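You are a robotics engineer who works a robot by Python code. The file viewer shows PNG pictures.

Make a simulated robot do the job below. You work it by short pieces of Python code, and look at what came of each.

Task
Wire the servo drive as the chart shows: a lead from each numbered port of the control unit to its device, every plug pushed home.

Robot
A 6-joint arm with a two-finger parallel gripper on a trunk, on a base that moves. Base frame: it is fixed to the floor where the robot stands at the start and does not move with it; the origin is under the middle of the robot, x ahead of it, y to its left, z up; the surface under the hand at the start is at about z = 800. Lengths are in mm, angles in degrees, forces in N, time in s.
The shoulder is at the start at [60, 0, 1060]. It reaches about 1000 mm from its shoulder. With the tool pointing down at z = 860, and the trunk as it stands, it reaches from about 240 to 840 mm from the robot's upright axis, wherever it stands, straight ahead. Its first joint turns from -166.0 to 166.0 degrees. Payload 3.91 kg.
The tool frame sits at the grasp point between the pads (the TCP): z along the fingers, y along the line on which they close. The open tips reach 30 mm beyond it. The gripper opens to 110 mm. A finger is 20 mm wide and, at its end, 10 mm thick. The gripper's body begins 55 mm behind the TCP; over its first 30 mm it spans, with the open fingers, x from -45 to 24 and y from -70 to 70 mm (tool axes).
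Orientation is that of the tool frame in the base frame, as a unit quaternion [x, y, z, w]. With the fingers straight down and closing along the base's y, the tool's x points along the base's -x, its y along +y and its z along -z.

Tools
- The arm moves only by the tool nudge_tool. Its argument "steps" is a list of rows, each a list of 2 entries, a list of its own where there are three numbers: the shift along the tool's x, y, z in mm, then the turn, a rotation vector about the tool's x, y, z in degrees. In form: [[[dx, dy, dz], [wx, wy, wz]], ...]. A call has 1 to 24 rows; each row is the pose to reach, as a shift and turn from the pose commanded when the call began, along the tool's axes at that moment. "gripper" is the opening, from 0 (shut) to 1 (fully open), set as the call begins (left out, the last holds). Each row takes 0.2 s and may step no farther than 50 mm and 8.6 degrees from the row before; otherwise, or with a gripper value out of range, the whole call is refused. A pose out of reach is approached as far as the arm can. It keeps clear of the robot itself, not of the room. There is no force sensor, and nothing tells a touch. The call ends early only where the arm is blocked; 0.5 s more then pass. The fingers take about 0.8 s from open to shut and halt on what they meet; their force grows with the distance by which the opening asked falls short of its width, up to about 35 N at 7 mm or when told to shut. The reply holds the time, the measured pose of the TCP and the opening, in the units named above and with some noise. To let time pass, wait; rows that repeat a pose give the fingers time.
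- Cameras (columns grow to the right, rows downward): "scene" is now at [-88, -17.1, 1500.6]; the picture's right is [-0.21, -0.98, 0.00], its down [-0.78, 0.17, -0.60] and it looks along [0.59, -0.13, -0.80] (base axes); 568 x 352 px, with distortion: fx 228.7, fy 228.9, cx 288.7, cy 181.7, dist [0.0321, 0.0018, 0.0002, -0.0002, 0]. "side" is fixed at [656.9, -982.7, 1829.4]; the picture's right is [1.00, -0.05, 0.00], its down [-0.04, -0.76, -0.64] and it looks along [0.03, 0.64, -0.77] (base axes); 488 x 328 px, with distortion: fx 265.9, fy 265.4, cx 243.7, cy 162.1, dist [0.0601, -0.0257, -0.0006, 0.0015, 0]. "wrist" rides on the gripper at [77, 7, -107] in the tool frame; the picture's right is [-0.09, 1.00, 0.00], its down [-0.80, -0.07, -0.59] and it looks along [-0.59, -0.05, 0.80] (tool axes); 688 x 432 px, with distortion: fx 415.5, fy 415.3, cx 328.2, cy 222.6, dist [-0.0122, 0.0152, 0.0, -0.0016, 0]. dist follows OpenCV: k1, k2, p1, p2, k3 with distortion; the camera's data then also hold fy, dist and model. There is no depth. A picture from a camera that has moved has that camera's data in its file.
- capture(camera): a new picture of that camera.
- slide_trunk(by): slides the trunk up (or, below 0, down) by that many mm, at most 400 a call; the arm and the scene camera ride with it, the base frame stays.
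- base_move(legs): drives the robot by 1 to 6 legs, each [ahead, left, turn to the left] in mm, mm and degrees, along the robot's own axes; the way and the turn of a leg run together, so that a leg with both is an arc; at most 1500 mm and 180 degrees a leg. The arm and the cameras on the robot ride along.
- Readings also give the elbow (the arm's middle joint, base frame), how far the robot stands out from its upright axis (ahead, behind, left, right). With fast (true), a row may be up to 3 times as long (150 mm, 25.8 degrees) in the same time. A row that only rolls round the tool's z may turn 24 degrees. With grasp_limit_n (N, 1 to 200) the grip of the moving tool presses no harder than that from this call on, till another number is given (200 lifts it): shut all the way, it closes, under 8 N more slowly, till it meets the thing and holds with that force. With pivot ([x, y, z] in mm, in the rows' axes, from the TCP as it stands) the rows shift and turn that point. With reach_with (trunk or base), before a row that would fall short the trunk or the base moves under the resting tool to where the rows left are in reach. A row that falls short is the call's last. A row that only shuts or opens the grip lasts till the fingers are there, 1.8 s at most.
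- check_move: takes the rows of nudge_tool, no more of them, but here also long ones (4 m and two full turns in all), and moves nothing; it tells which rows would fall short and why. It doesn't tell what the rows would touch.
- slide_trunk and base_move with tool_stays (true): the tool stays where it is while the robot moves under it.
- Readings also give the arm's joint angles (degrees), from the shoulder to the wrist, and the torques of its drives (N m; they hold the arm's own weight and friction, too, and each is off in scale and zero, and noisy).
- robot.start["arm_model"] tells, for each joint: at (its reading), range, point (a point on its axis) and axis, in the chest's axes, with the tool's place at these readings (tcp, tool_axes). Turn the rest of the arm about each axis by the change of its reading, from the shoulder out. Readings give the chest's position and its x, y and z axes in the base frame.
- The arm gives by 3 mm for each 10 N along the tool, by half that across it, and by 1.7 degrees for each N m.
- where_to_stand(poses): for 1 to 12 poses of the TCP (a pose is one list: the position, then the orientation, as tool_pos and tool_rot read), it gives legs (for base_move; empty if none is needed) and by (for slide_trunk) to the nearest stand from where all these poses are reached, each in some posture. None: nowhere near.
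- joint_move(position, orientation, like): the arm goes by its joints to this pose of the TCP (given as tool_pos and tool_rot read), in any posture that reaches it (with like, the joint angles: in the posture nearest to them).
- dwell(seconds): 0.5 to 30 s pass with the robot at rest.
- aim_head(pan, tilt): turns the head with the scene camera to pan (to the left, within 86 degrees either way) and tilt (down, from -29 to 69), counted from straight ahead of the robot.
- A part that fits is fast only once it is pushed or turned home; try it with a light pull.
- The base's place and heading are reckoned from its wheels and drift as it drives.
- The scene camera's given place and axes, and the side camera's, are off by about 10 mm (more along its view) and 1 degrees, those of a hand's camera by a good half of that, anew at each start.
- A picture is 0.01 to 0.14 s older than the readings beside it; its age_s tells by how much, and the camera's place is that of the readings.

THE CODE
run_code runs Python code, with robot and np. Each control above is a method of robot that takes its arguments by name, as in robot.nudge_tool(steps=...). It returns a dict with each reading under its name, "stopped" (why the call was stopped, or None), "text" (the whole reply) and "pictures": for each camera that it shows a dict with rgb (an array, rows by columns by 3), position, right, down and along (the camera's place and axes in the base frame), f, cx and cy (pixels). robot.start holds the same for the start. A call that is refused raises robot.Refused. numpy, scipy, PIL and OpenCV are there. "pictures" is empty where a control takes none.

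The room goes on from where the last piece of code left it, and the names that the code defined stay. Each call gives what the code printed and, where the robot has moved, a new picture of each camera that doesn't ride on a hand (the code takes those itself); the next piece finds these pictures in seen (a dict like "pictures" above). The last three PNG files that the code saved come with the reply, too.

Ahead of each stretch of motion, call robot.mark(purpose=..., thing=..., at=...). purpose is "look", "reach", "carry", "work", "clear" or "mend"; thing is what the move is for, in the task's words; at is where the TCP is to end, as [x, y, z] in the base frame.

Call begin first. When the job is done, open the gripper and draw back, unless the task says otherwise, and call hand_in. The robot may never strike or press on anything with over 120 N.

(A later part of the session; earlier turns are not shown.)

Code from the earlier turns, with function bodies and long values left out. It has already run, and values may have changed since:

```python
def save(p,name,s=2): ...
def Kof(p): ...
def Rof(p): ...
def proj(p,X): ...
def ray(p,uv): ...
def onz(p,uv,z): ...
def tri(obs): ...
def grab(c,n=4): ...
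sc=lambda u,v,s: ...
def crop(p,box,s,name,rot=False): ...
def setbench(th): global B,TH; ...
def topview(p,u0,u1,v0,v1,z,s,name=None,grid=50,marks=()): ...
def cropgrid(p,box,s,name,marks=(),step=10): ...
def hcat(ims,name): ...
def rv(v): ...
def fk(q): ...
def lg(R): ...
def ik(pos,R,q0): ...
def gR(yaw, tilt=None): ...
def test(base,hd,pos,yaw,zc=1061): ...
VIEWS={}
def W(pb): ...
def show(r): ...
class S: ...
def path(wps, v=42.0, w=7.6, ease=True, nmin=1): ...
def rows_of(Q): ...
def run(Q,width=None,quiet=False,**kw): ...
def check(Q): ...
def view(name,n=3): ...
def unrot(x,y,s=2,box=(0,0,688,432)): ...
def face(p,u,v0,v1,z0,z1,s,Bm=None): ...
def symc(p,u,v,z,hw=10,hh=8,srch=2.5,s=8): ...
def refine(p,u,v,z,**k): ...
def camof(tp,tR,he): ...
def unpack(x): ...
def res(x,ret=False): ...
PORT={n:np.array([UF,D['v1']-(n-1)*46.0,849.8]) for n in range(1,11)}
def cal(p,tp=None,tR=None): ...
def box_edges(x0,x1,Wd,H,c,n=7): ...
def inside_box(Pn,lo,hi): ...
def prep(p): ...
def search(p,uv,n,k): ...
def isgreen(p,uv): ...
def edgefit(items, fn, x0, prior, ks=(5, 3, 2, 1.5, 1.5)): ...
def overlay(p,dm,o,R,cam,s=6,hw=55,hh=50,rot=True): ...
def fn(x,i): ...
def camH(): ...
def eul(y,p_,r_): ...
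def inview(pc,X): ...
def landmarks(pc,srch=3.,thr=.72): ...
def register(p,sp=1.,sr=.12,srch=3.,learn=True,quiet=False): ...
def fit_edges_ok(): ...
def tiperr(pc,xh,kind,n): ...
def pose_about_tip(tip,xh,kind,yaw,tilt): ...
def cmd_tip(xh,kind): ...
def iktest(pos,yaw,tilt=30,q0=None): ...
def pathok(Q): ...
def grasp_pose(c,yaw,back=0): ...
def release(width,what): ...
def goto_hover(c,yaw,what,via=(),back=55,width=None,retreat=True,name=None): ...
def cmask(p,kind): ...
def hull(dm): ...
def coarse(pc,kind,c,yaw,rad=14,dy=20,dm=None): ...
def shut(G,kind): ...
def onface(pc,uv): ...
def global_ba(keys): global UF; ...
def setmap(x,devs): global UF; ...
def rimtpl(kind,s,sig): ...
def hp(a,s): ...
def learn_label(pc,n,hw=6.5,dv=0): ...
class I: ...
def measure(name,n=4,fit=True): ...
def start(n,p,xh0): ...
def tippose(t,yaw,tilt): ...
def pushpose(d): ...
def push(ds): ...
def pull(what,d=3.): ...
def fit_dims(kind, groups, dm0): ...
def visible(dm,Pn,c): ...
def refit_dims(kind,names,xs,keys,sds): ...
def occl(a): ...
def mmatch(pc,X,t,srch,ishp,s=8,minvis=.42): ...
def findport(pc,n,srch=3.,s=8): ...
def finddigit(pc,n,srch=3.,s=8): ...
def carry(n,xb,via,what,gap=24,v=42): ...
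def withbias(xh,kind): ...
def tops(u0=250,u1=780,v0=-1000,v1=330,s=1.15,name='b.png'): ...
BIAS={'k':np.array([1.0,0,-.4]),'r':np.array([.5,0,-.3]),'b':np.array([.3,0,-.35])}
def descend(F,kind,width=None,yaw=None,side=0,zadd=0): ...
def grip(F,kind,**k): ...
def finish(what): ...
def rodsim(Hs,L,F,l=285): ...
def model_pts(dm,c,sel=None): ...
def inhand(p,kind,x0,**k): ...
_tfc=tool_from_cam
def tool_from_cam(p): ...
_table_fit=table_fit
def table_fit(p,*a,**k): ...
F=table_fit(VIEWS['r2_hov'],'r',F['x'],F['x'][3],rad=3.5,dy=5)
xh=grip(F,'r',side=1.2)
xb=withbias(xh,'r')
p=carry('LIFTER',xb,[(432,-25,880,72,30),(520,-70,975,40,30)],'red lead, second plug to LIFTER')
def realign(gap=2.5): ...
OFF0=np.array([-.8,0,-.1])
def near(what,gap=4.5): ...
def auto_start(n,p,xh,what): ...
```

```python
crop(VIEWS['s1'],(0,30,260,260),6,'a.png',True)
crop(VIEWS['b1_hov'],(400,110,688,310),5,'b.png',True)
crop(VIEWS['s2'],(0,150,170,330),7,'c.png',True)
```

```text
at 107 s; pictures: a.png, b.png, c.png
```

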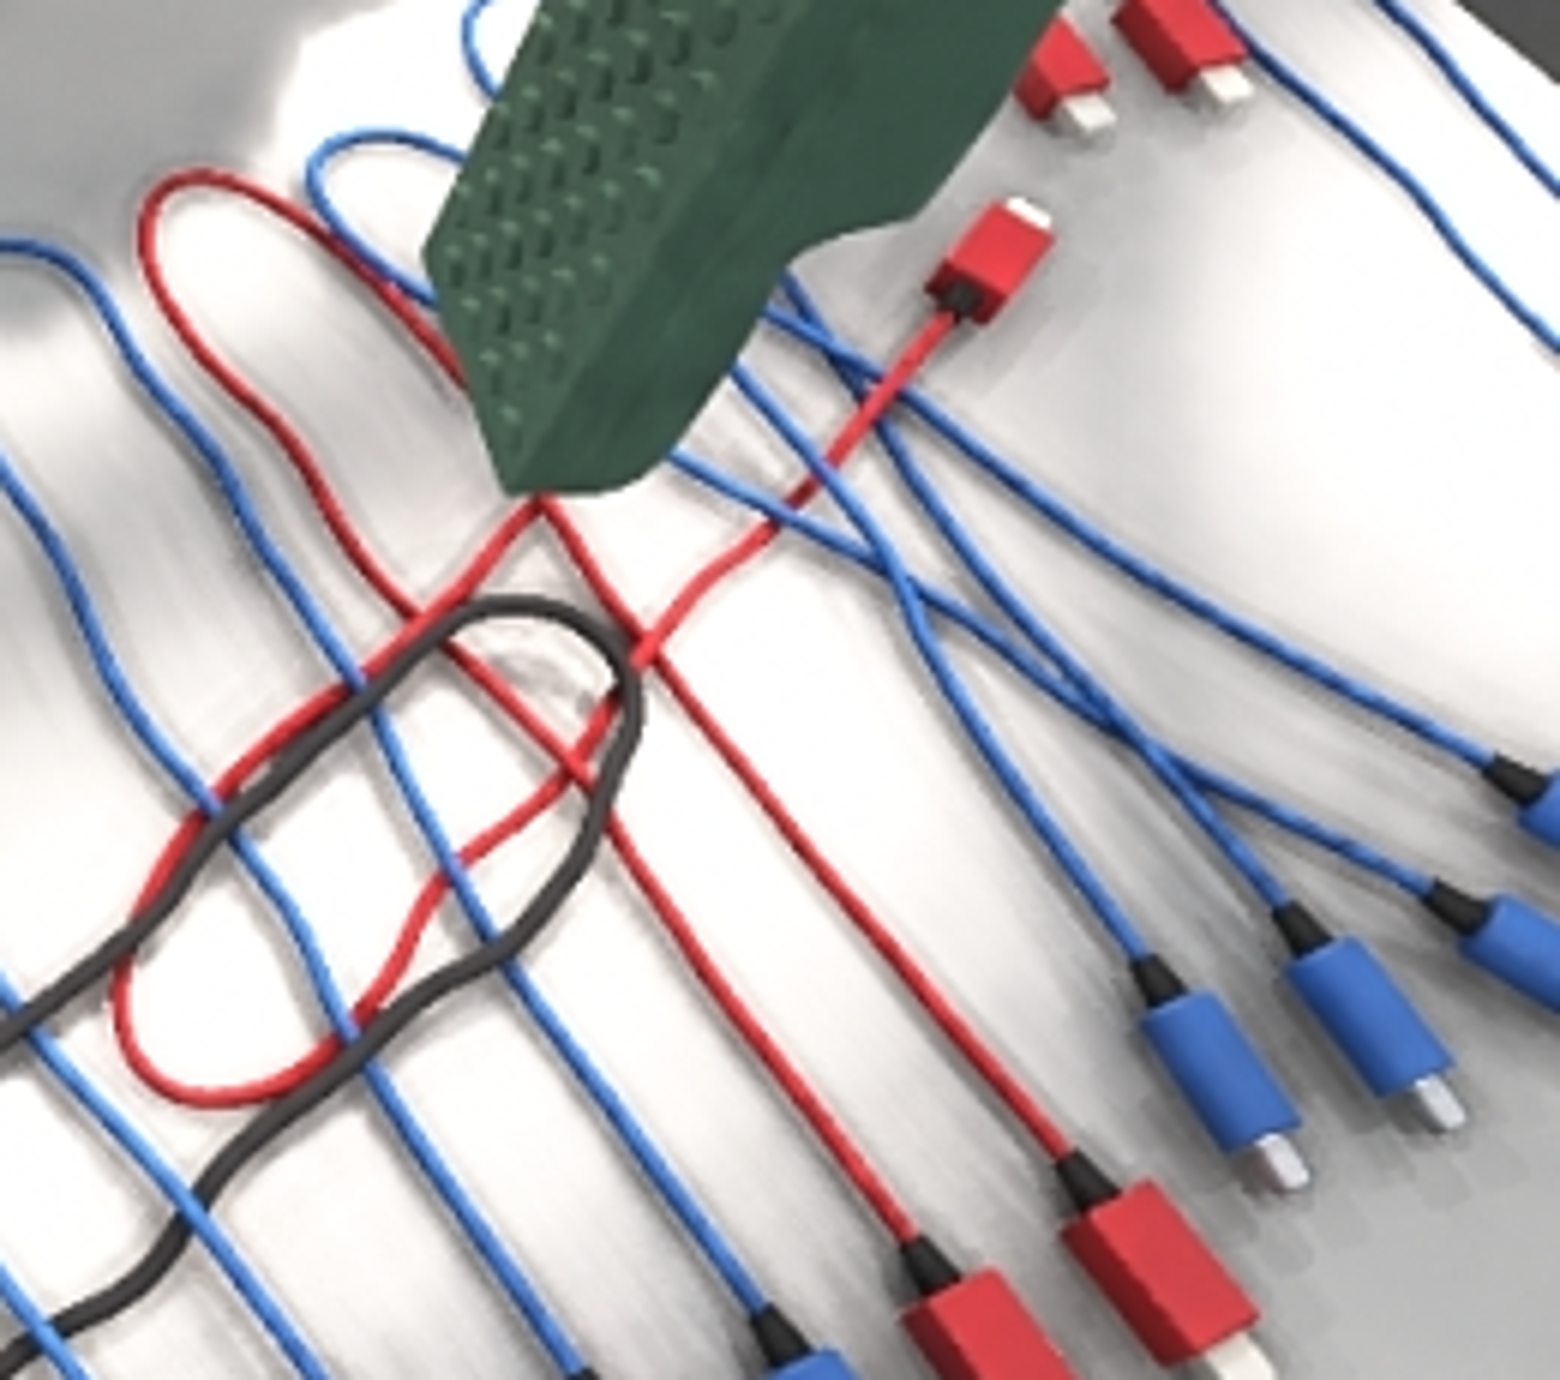

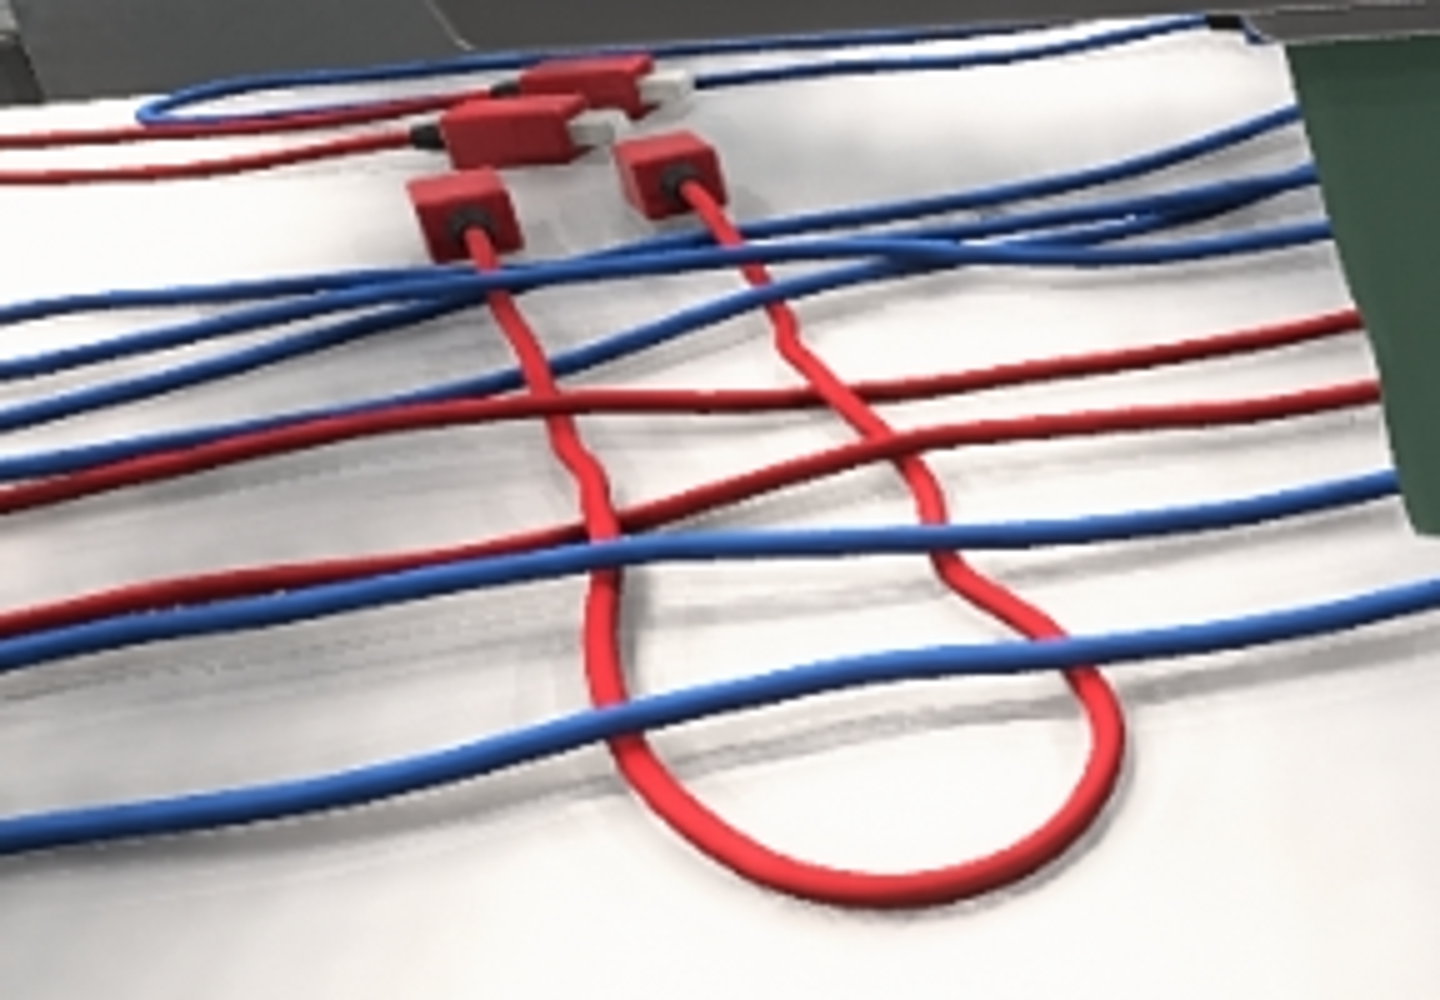

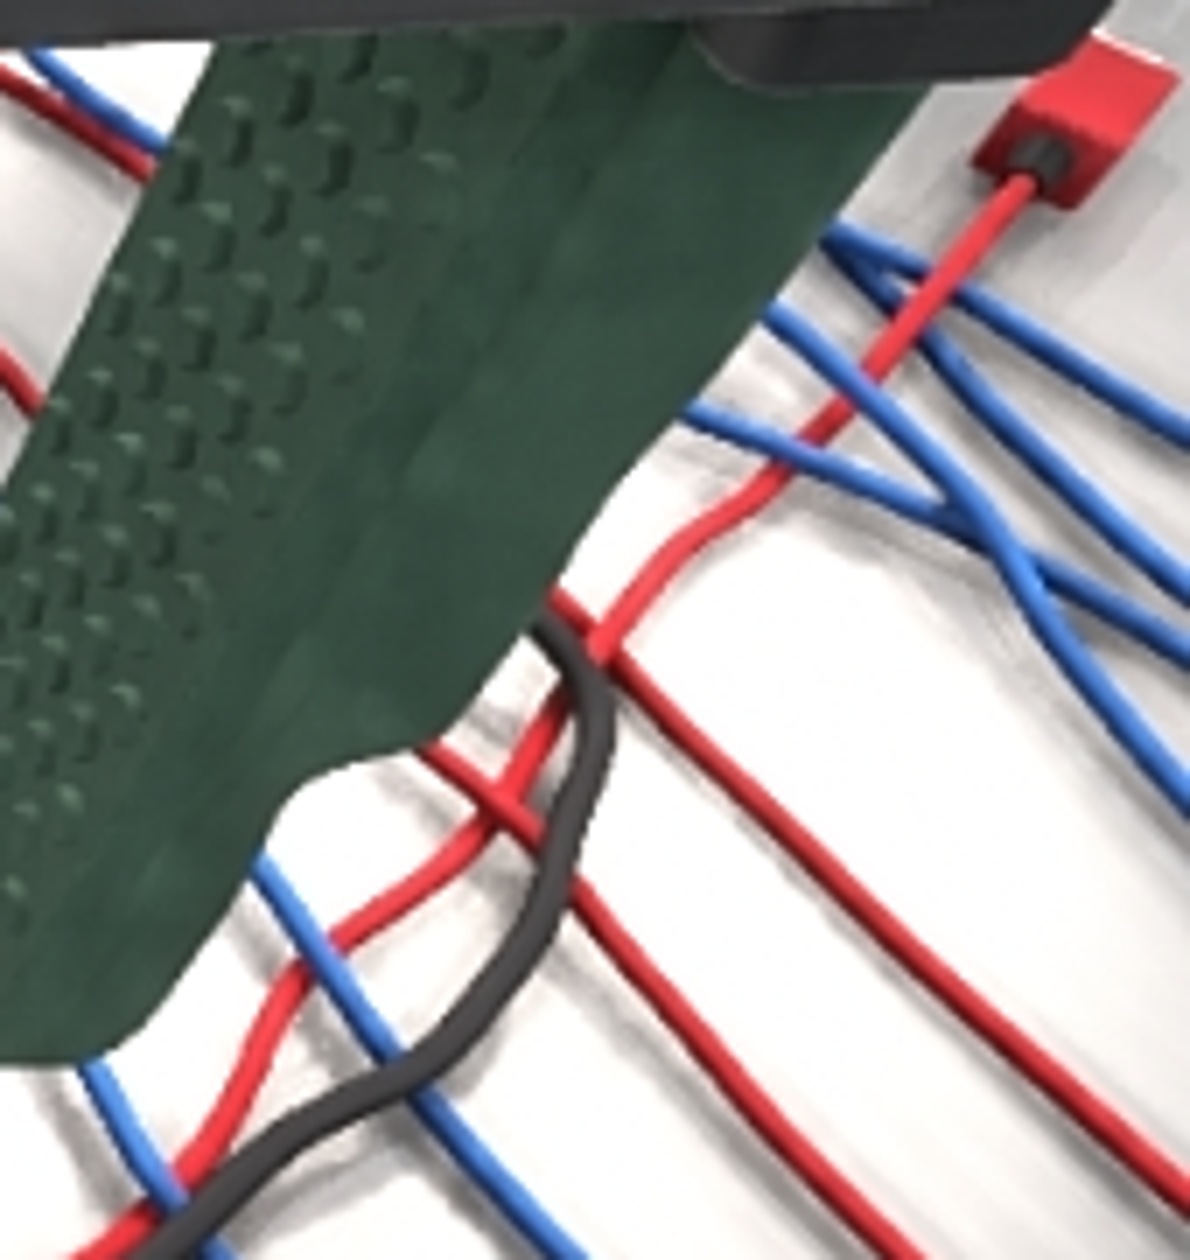

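```python
c=(onz(cal(VIEWS['b1_hov']),[unrot(710,405)],808)@B)[0]; print(c)
release(22,'red plug in LIFTER')
p=goto_hover(c,-181,'first plug of a blue lead',via=[(590,-150,1045,-25,30),(430,-470,950,-130,30)],name='b3_hov')
crop(p,(0,0,688,432),2,'b.png',True)
F=table_fit(p,'b',c,-181,rad=7,dy=10); F['im'].save('a.png')
```

```text
[ 340.045 -576.887  808.   ]
rows 27 end q [  9.  35.  82. -14.  90. 154.] margin [114.  83.  59. 133.  25.  18.] minJ5 56 OK
t 111.4 pos [ 478.4 -352.   999. ] yaw -90.1 tilt 30.1 w 21.8 q [-32.2, 14.5, 0.0, 92.5, -30.0, 80.6, 107.7] stop None
t 115.0 pos [ 381.8 -576.8  880.4] yaw 179.1 tilt 30.1 w 21.8 q [8.8, 34.7, 0.0, 82.2, -14.0, 90.0, 154.0] stop None
b3_hov cam-derived minus cmd [0.22 0.83 0.72] [ 0.2   0.04 -0.09]
plug centre [ 339.61 -575.2   807.45 -182.74    0.43   -0.  ] n 49 med 0.16 sd [0.63 0.07 0.44 0.25 0.33 0.01]
at 115 s; pictures: scene, side, b.png, a.png
```

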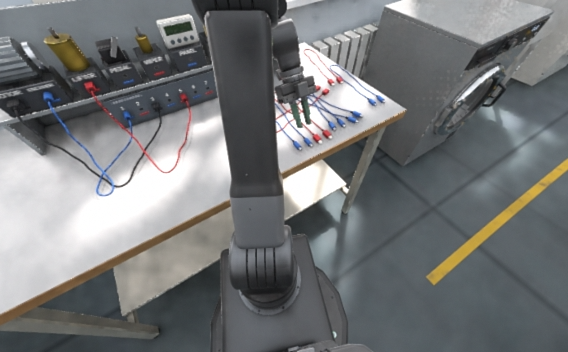

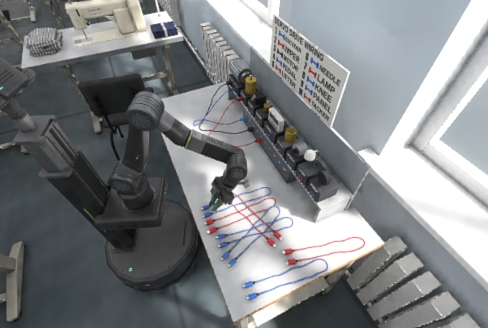

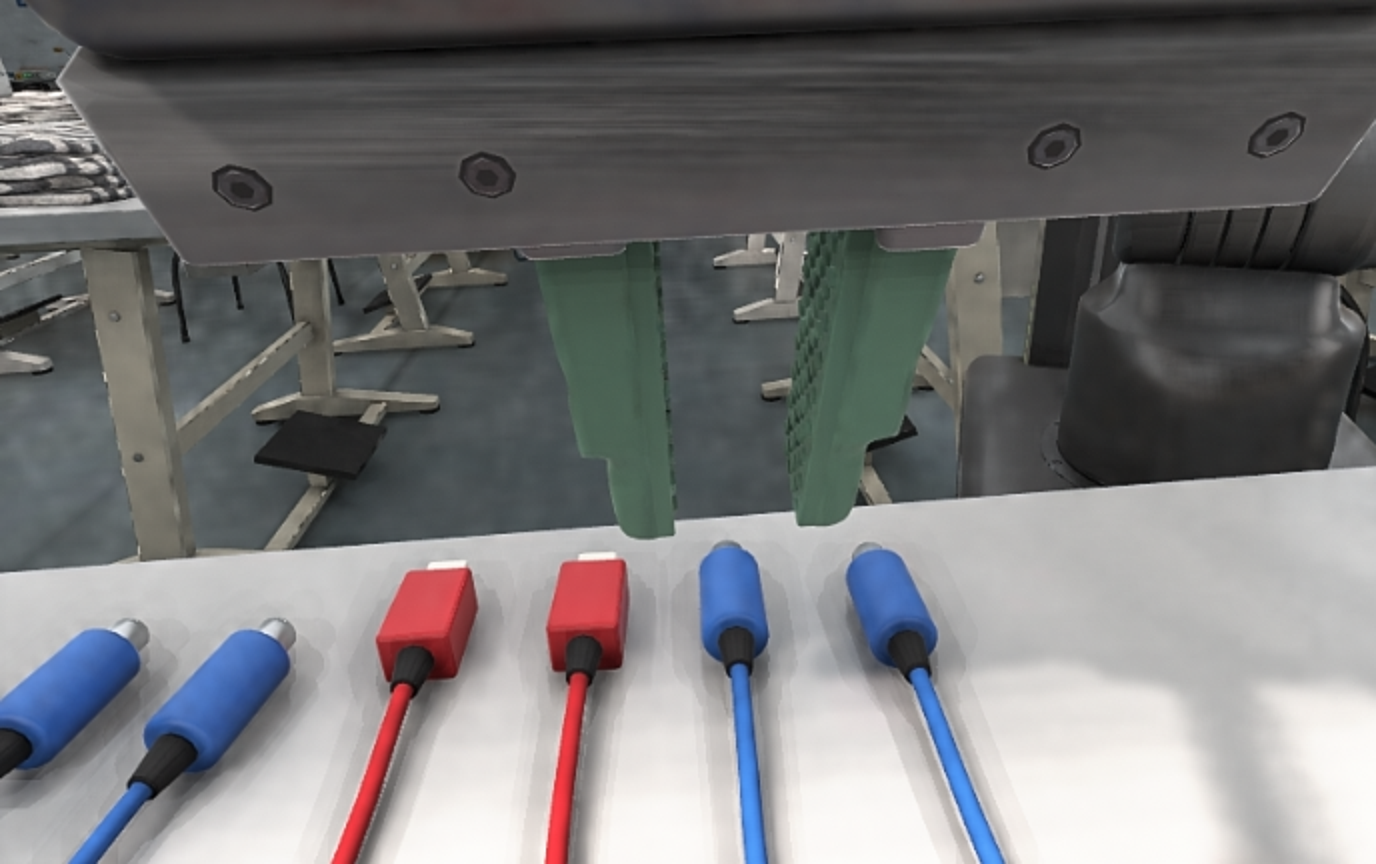

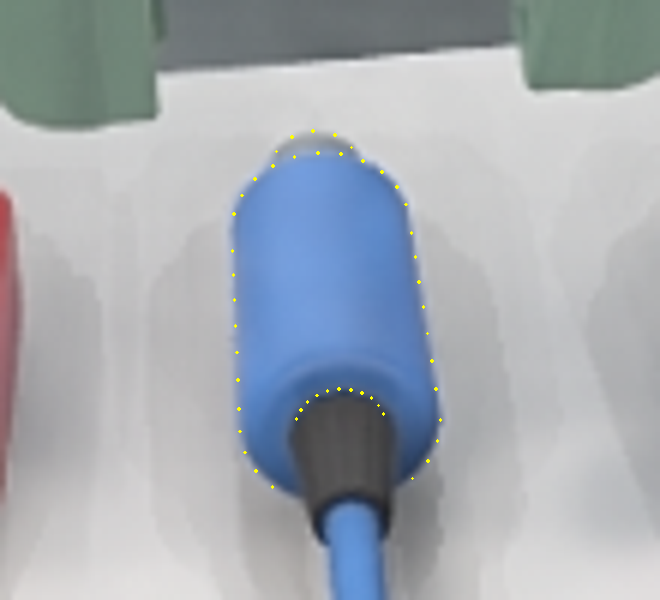

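```python
xh=grip(F,'b'); xb=withbias(xh,'b')
robot.mark(purpose='carry',thing='blue lead, first plug to port 4',at=W(PORT[4]+[-27,0,26]))
Q=path([(370,-574,858,-168,30),(400,-548,860,-128,30),(432,-525,866,-96,30)])
assert pathok(Q); run(Q); tops(v0=-1000,v1=100,s=1.3)
```

```text
rows 4 end q [ 11.  36.  89. -15.  81. 156.] margin [153.  82.  63. 149.  27.  16.] minJ5 81 OK
t 116.3 pos [ 352.1 -575.5  833.3] yaw 177.3 tilt 30.1 w 21.8 q [10.8, 36.3, 0.0, 89.0, -14.2, 81.9, 155.9] stop None
op63 cam-derived minus cmd [-0.54  0.97  1.64] [0.31 0.28 0.02]
plug centre [ 339.69 -574.76  807.68 -182.52    0.41   -0.  ] n 46 med 0.16 sd [0.58 0.08 0.3  0.22 0.27 0.01]
in hand (open) [ 26.31  -0.21 -25.32   0.21   0.7    0.3 ]
t 117.0 pos [ 351.8 -575.5  833.7] yaw 177.3 tilt 29.8 w 14.6 q [10.8, 36.0, 0.0, 89.2, -14.3, 81.5, 155.9] stop None
sh64 cam-derived minus cmd [-0.44  1.07  1.76] [ 0.07 -0.1  -0.  ]
inhand [ 26.5   -0.03 -25.46   0.15  -0.27   0.  ] tip [ 36.3   -0.   -25.41] n 22 med 0.28 sd [0.57 0.12 0.26 0.24 0.38 0.3 ]
rows 13 end q [ -6.  24. 107. -39.  51. 106.] margin [154.  82.  45. 125.  33.  19.] minJ5 51 OK
t 121.0 pos [ 432.9 -524.3  867.1] yaw -96.2 tilt 30.0 w 14.6 q [-5.8, 23.6, 0.0, 106.7, -39.1, 51.5, 105.8] stop None
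at 121 s; pictures: scene, side, a.png, b.png
```

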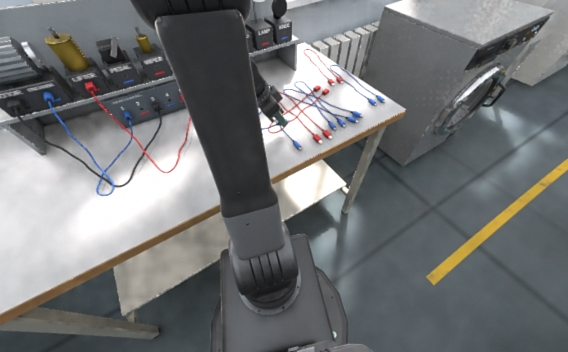

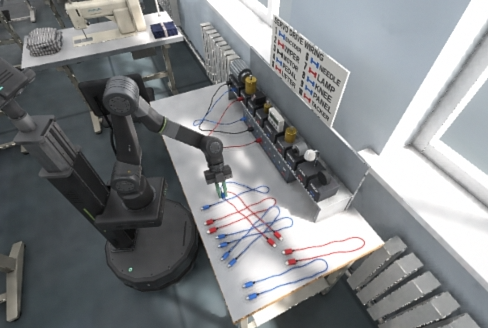

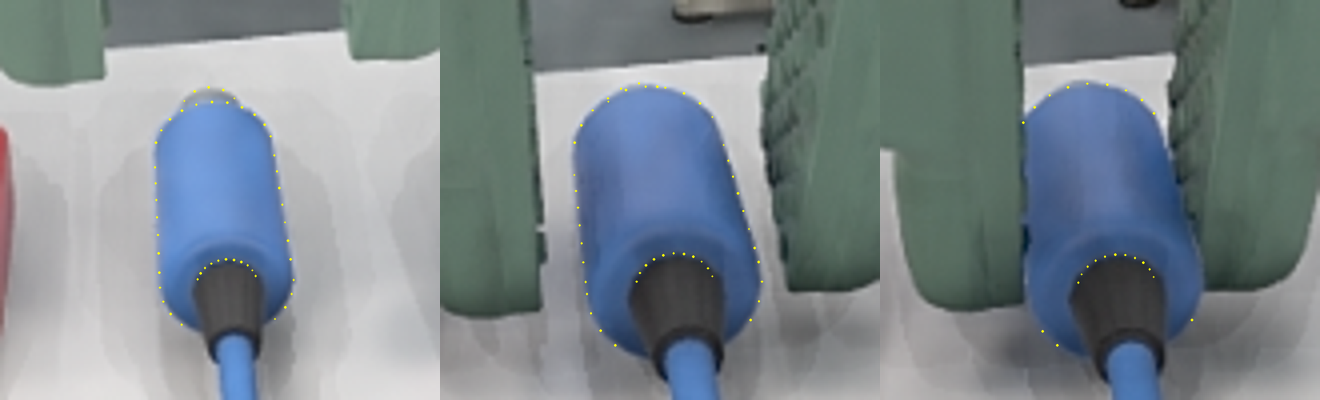

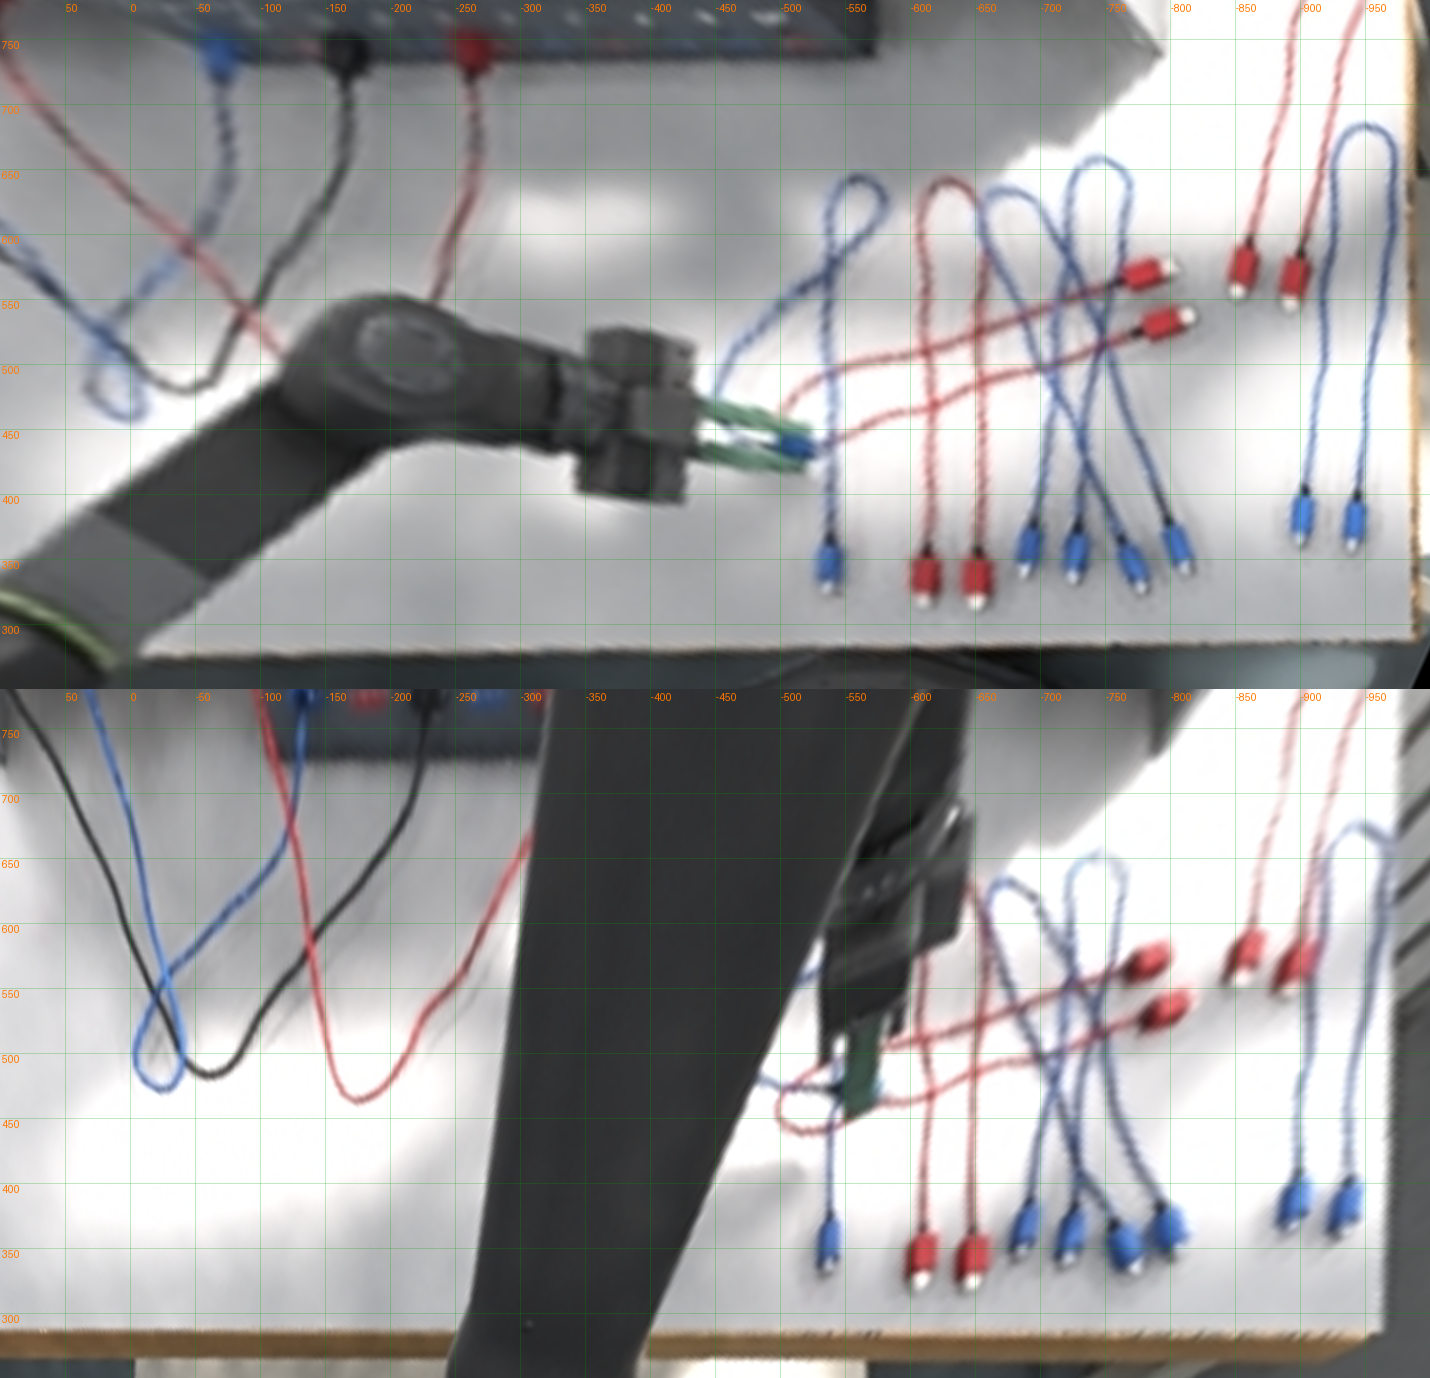

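```python
p=carry(4,xb,[(510,-430,895,-62,30),(600,-310,915,-22,30)],'blue lead, first plug to port 4')
auto_start(4,p,xh,'blue lead, push plug home in port 4')
```

```text
rows 15 end q [-29.  33.  85.  -7.  32.  13.] margin [134.  85.  45. 125.  65.  68.] minJ5 31 OK
t 124.6 pos [ 674.4 -264.4  872.9] yaw -0.2 tilt 30.0 w 14.6 q [-29.4, 32.9, 0.0, 85.2, -7.6, 32.2, 13.5] stop None
pre_4 cam-derived minus cmd [ 0.23 -0.75 -1.25] [ 0.06 -0.03 -0.21]
reg [('1d', 0.99), ('2', 0.95), ('2d', 0.99), ('3d', 0.98), ('4', 0.91), ('4d', 0.99), ('6', 0.92), ('6d', 1.0), ('7', 0.94), ('7d', 1.0)] max res px 0.15 shift [-1.1   0.29  0.42] [-0.11 -0.    0.  ]
inhand [ 26.78  -0.05 -24.96   0.21  -2.6   -0.  ] tip [ 36.57  -0.02 -24.51] n 23 med 0.18 sd [0.56 0.11 0.26 0.23 0.38 0.3 ]
tip - port [-24.59   0.37   0.09] roll,pitch,yaw [-0.05 -2.64 -0.2 ] act-cmd [-0.87 -0.46 -0.83]
t 125.5 pos [ 695.8 -265.9  875.3] yaw 0.3 tilt 27.4 w 14.6 q [-28.8, 35.8, 0.0, 78.9, -5.5, 38.2, 10.4] stop None
near_4 cam-derived minus cmd [ 0.64 -1.04 -0.25] [-0.1  -0.08  0.25]
reg [('1d', 0.99), ('2', 0.95), ('2d', 0.99), ('3d', 0.99), ('4d', 0.98), ('5d', 0.98), ('6', 0.92), ('6d', 0.99), ('7', 0.94), ('7d', 0.99)] max res px 0.18 shift [-0.44 -0.27 -0.55] [-0.15  0.02 -0.06]
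inhand [ 26.57   0.   -24.81   0.12  -2.72  -0.  ] tip [ 36.36   0.03 -24.34] n 21 med 0.18 sd [0.56 0.12 0.26 0.24 0.39 0.3 ]
tip - port [-3.46 -1.02 -0.46] roll,pitch,yaw [-0.25 -0.03  0.29] act-cmd [ 0.21 -1.31 -0.8 ]
torq [-0.65, -21.74, 0.26, -8.12, -1.06, -0.55, -0.01]
tip - port [-3.66 -0.96 -0.28] roll,pitch,yaw [-0.25 -0.15  0.29] act-cmd [ 0.21 -1.31 -0.8 ]
t 126.7 pos [ 706.7 -264.2  875.2] yaw -0.1 tilt 27.4 w 14.6 q [-28.9, 37.2, 0.0, 76.6, -5.8, 39.3, 11.0] stop None
push_4_11 cam-derived minus cmd [-2.77 -0.79  0.82] [-0.24  0.62 -0.19]
reg [('2', 0.94), ('2d', 0.99), ('3d', 0.98), ('4d', 0.98), ('5d', 0.98), ('6', 0.91), ('6d', 0.99)] max res px 0.16 shift [-1.56 -0.45  0.05] [-0.04  0.01 -0.  ]
inhand [ 26.21   0.04 -24.79   0.03  -2.28  -0.  ] tip [ 36.     0.05 -24.4 ] n 21 med 0.22 sd [0.55 0.12 0.25 0.24 0.36 0.3 ]
tip - port [ 6.15 -0.    0.27] roll,pitch,yaw [-0.28 -0.03 -0.09] act-cmd [-4.33 -1.24  0.87]
torq [-1.39, -20.65, 0.31, -12.65, -1.04, -2.66, -0.12]
at 127 s; pictures: scene, side, b.png, a.png
```

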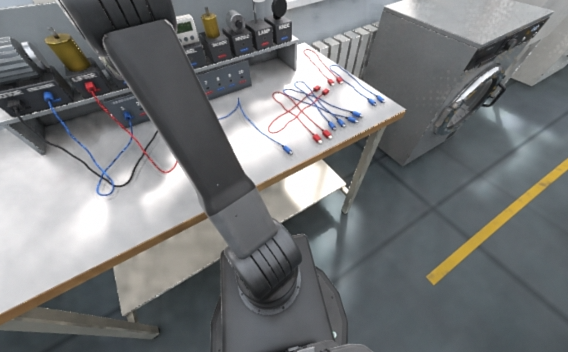

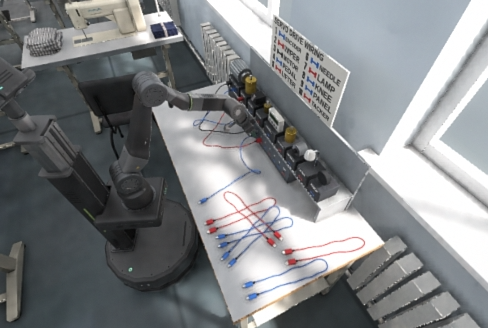

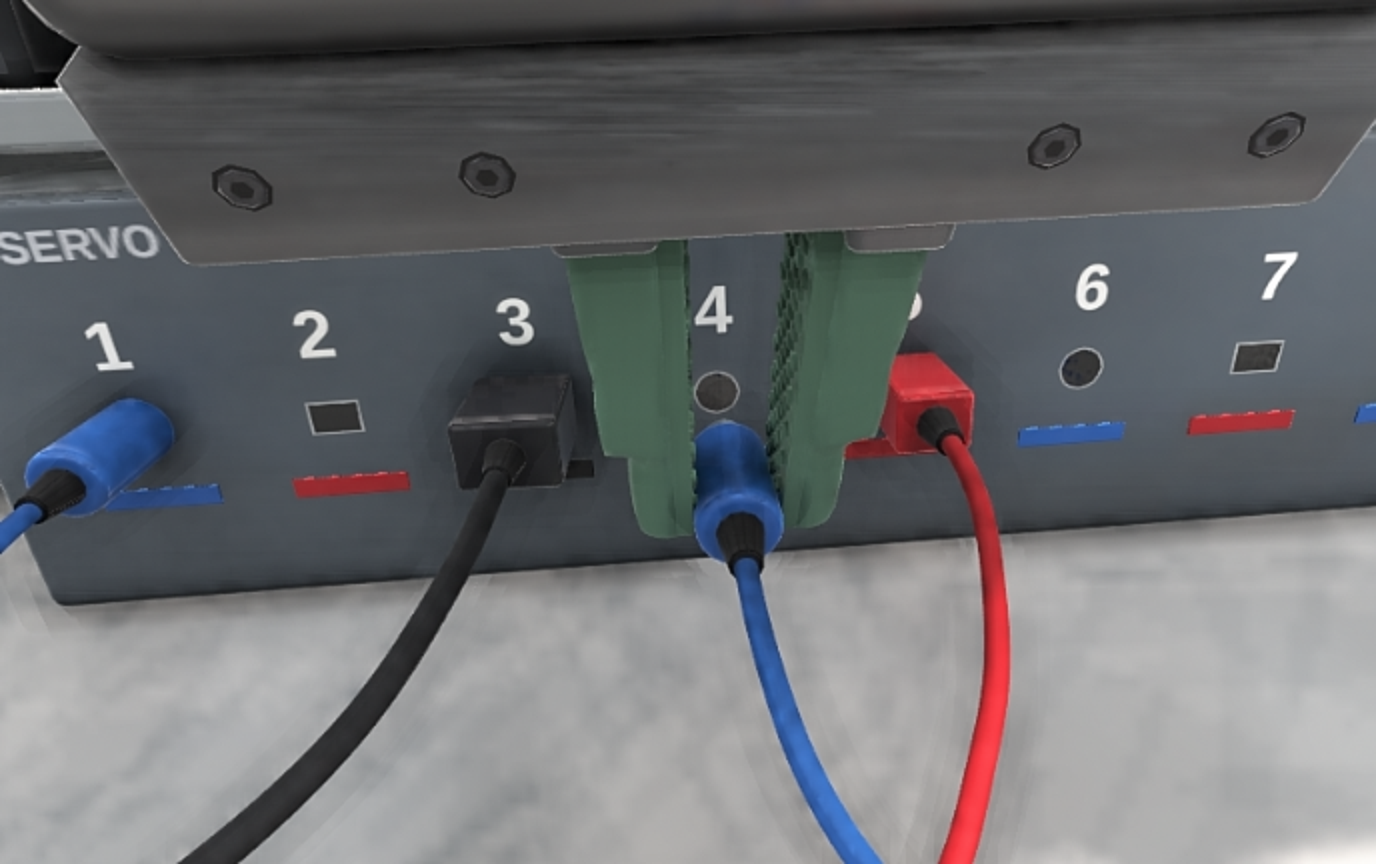

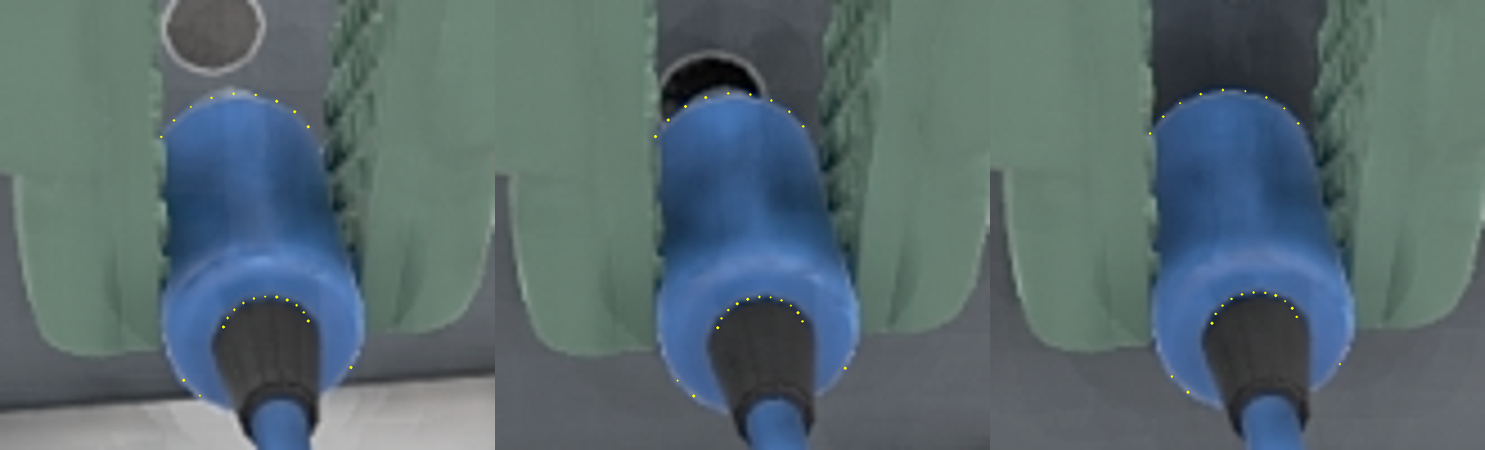

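```python
finish('blue lead, light pull at port 4'); tops(v0=-1000,v1=100,s=1.3,u1=900)
```

```text
t 127.4 pos [ 710.1 -265.3  875.9] yaw -0.3 tilt 27.3 w 14.6 q [-28.8, 37.9, 0.0, 75.6, -5.7, 39.6, 11.1] stop None
push_4_23 cam-derived minus cmd [-11.65  -2.21   3.23] [-0.23  1.51 -0.43]
reg [('2', 0.95), ('2d', 0.99), ('3d', 0.99), ('4d', 0.98), ('5d', 0.98), ('6', 0.94), ('6d', 0.99)] max res px 0.16 shift [-0.09  0.79 -0.74] [0.02 0.01 0.02]
inhand [ 26.19   0.04 -24.77   0.08  -2.53  -0.  ] tip [ 35.98   0.05 -24.34] n 22 med 0.23 sd [0.56 0.12 0.25 0.24 0.37 0.3 ]
tip - port [10.34 -0.05  0.14] roll,pitch,yaw [-0.21 -0.04 -0.3 ] act-cmd [-11.74  -1.42   2.49]
torq [-2.38, -20.02, 0.27, -18.55, -1.72, -5.85, 0.0]
t 128.3 pos [ 709.9 -265.5  875.8] yaw -0.3 tilt 27.4 w 14.6 q [-28.8, 37.1, 0.0, 76.5, -5.6, 39.0, 10.9] stop None
pull_4 cam-derived minus cmd [ 3.37 -1.31 -0.57] [-0.01 -0.43 -0.29]
reg [('2', 0.95), ('2d', 0.99), ('3d', 0.99), ('4d', 0.98), ('5d', 0.98), ('6', 0.94), ('6d', 0.99)] max res px 0.13 shift [-0.39  0.2  -0.39] [-0.08  0.02  0.01]
inhand [ 26.23   0.01 -24.74   0.08  -2.7   -0.  ] tip [ 36.02   0.03 -24.28] n 21 med 0.18 sd [0.56 0.12 0.25 0.24 0.37 0.3 ]
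tip - port [10.27 -0.07  0.2 ] roll,pitch,yaw [-0.1  -0.35 -0.18] act-cmd [ 2.98 -1.11 -0.96]
torq [-1.44, -23.87, 0.36, -6.21, -0.53, 0.56, -0.05]
PULL moved -0.07
at 128 s; pictures: scene, side, a.png, b.png
```

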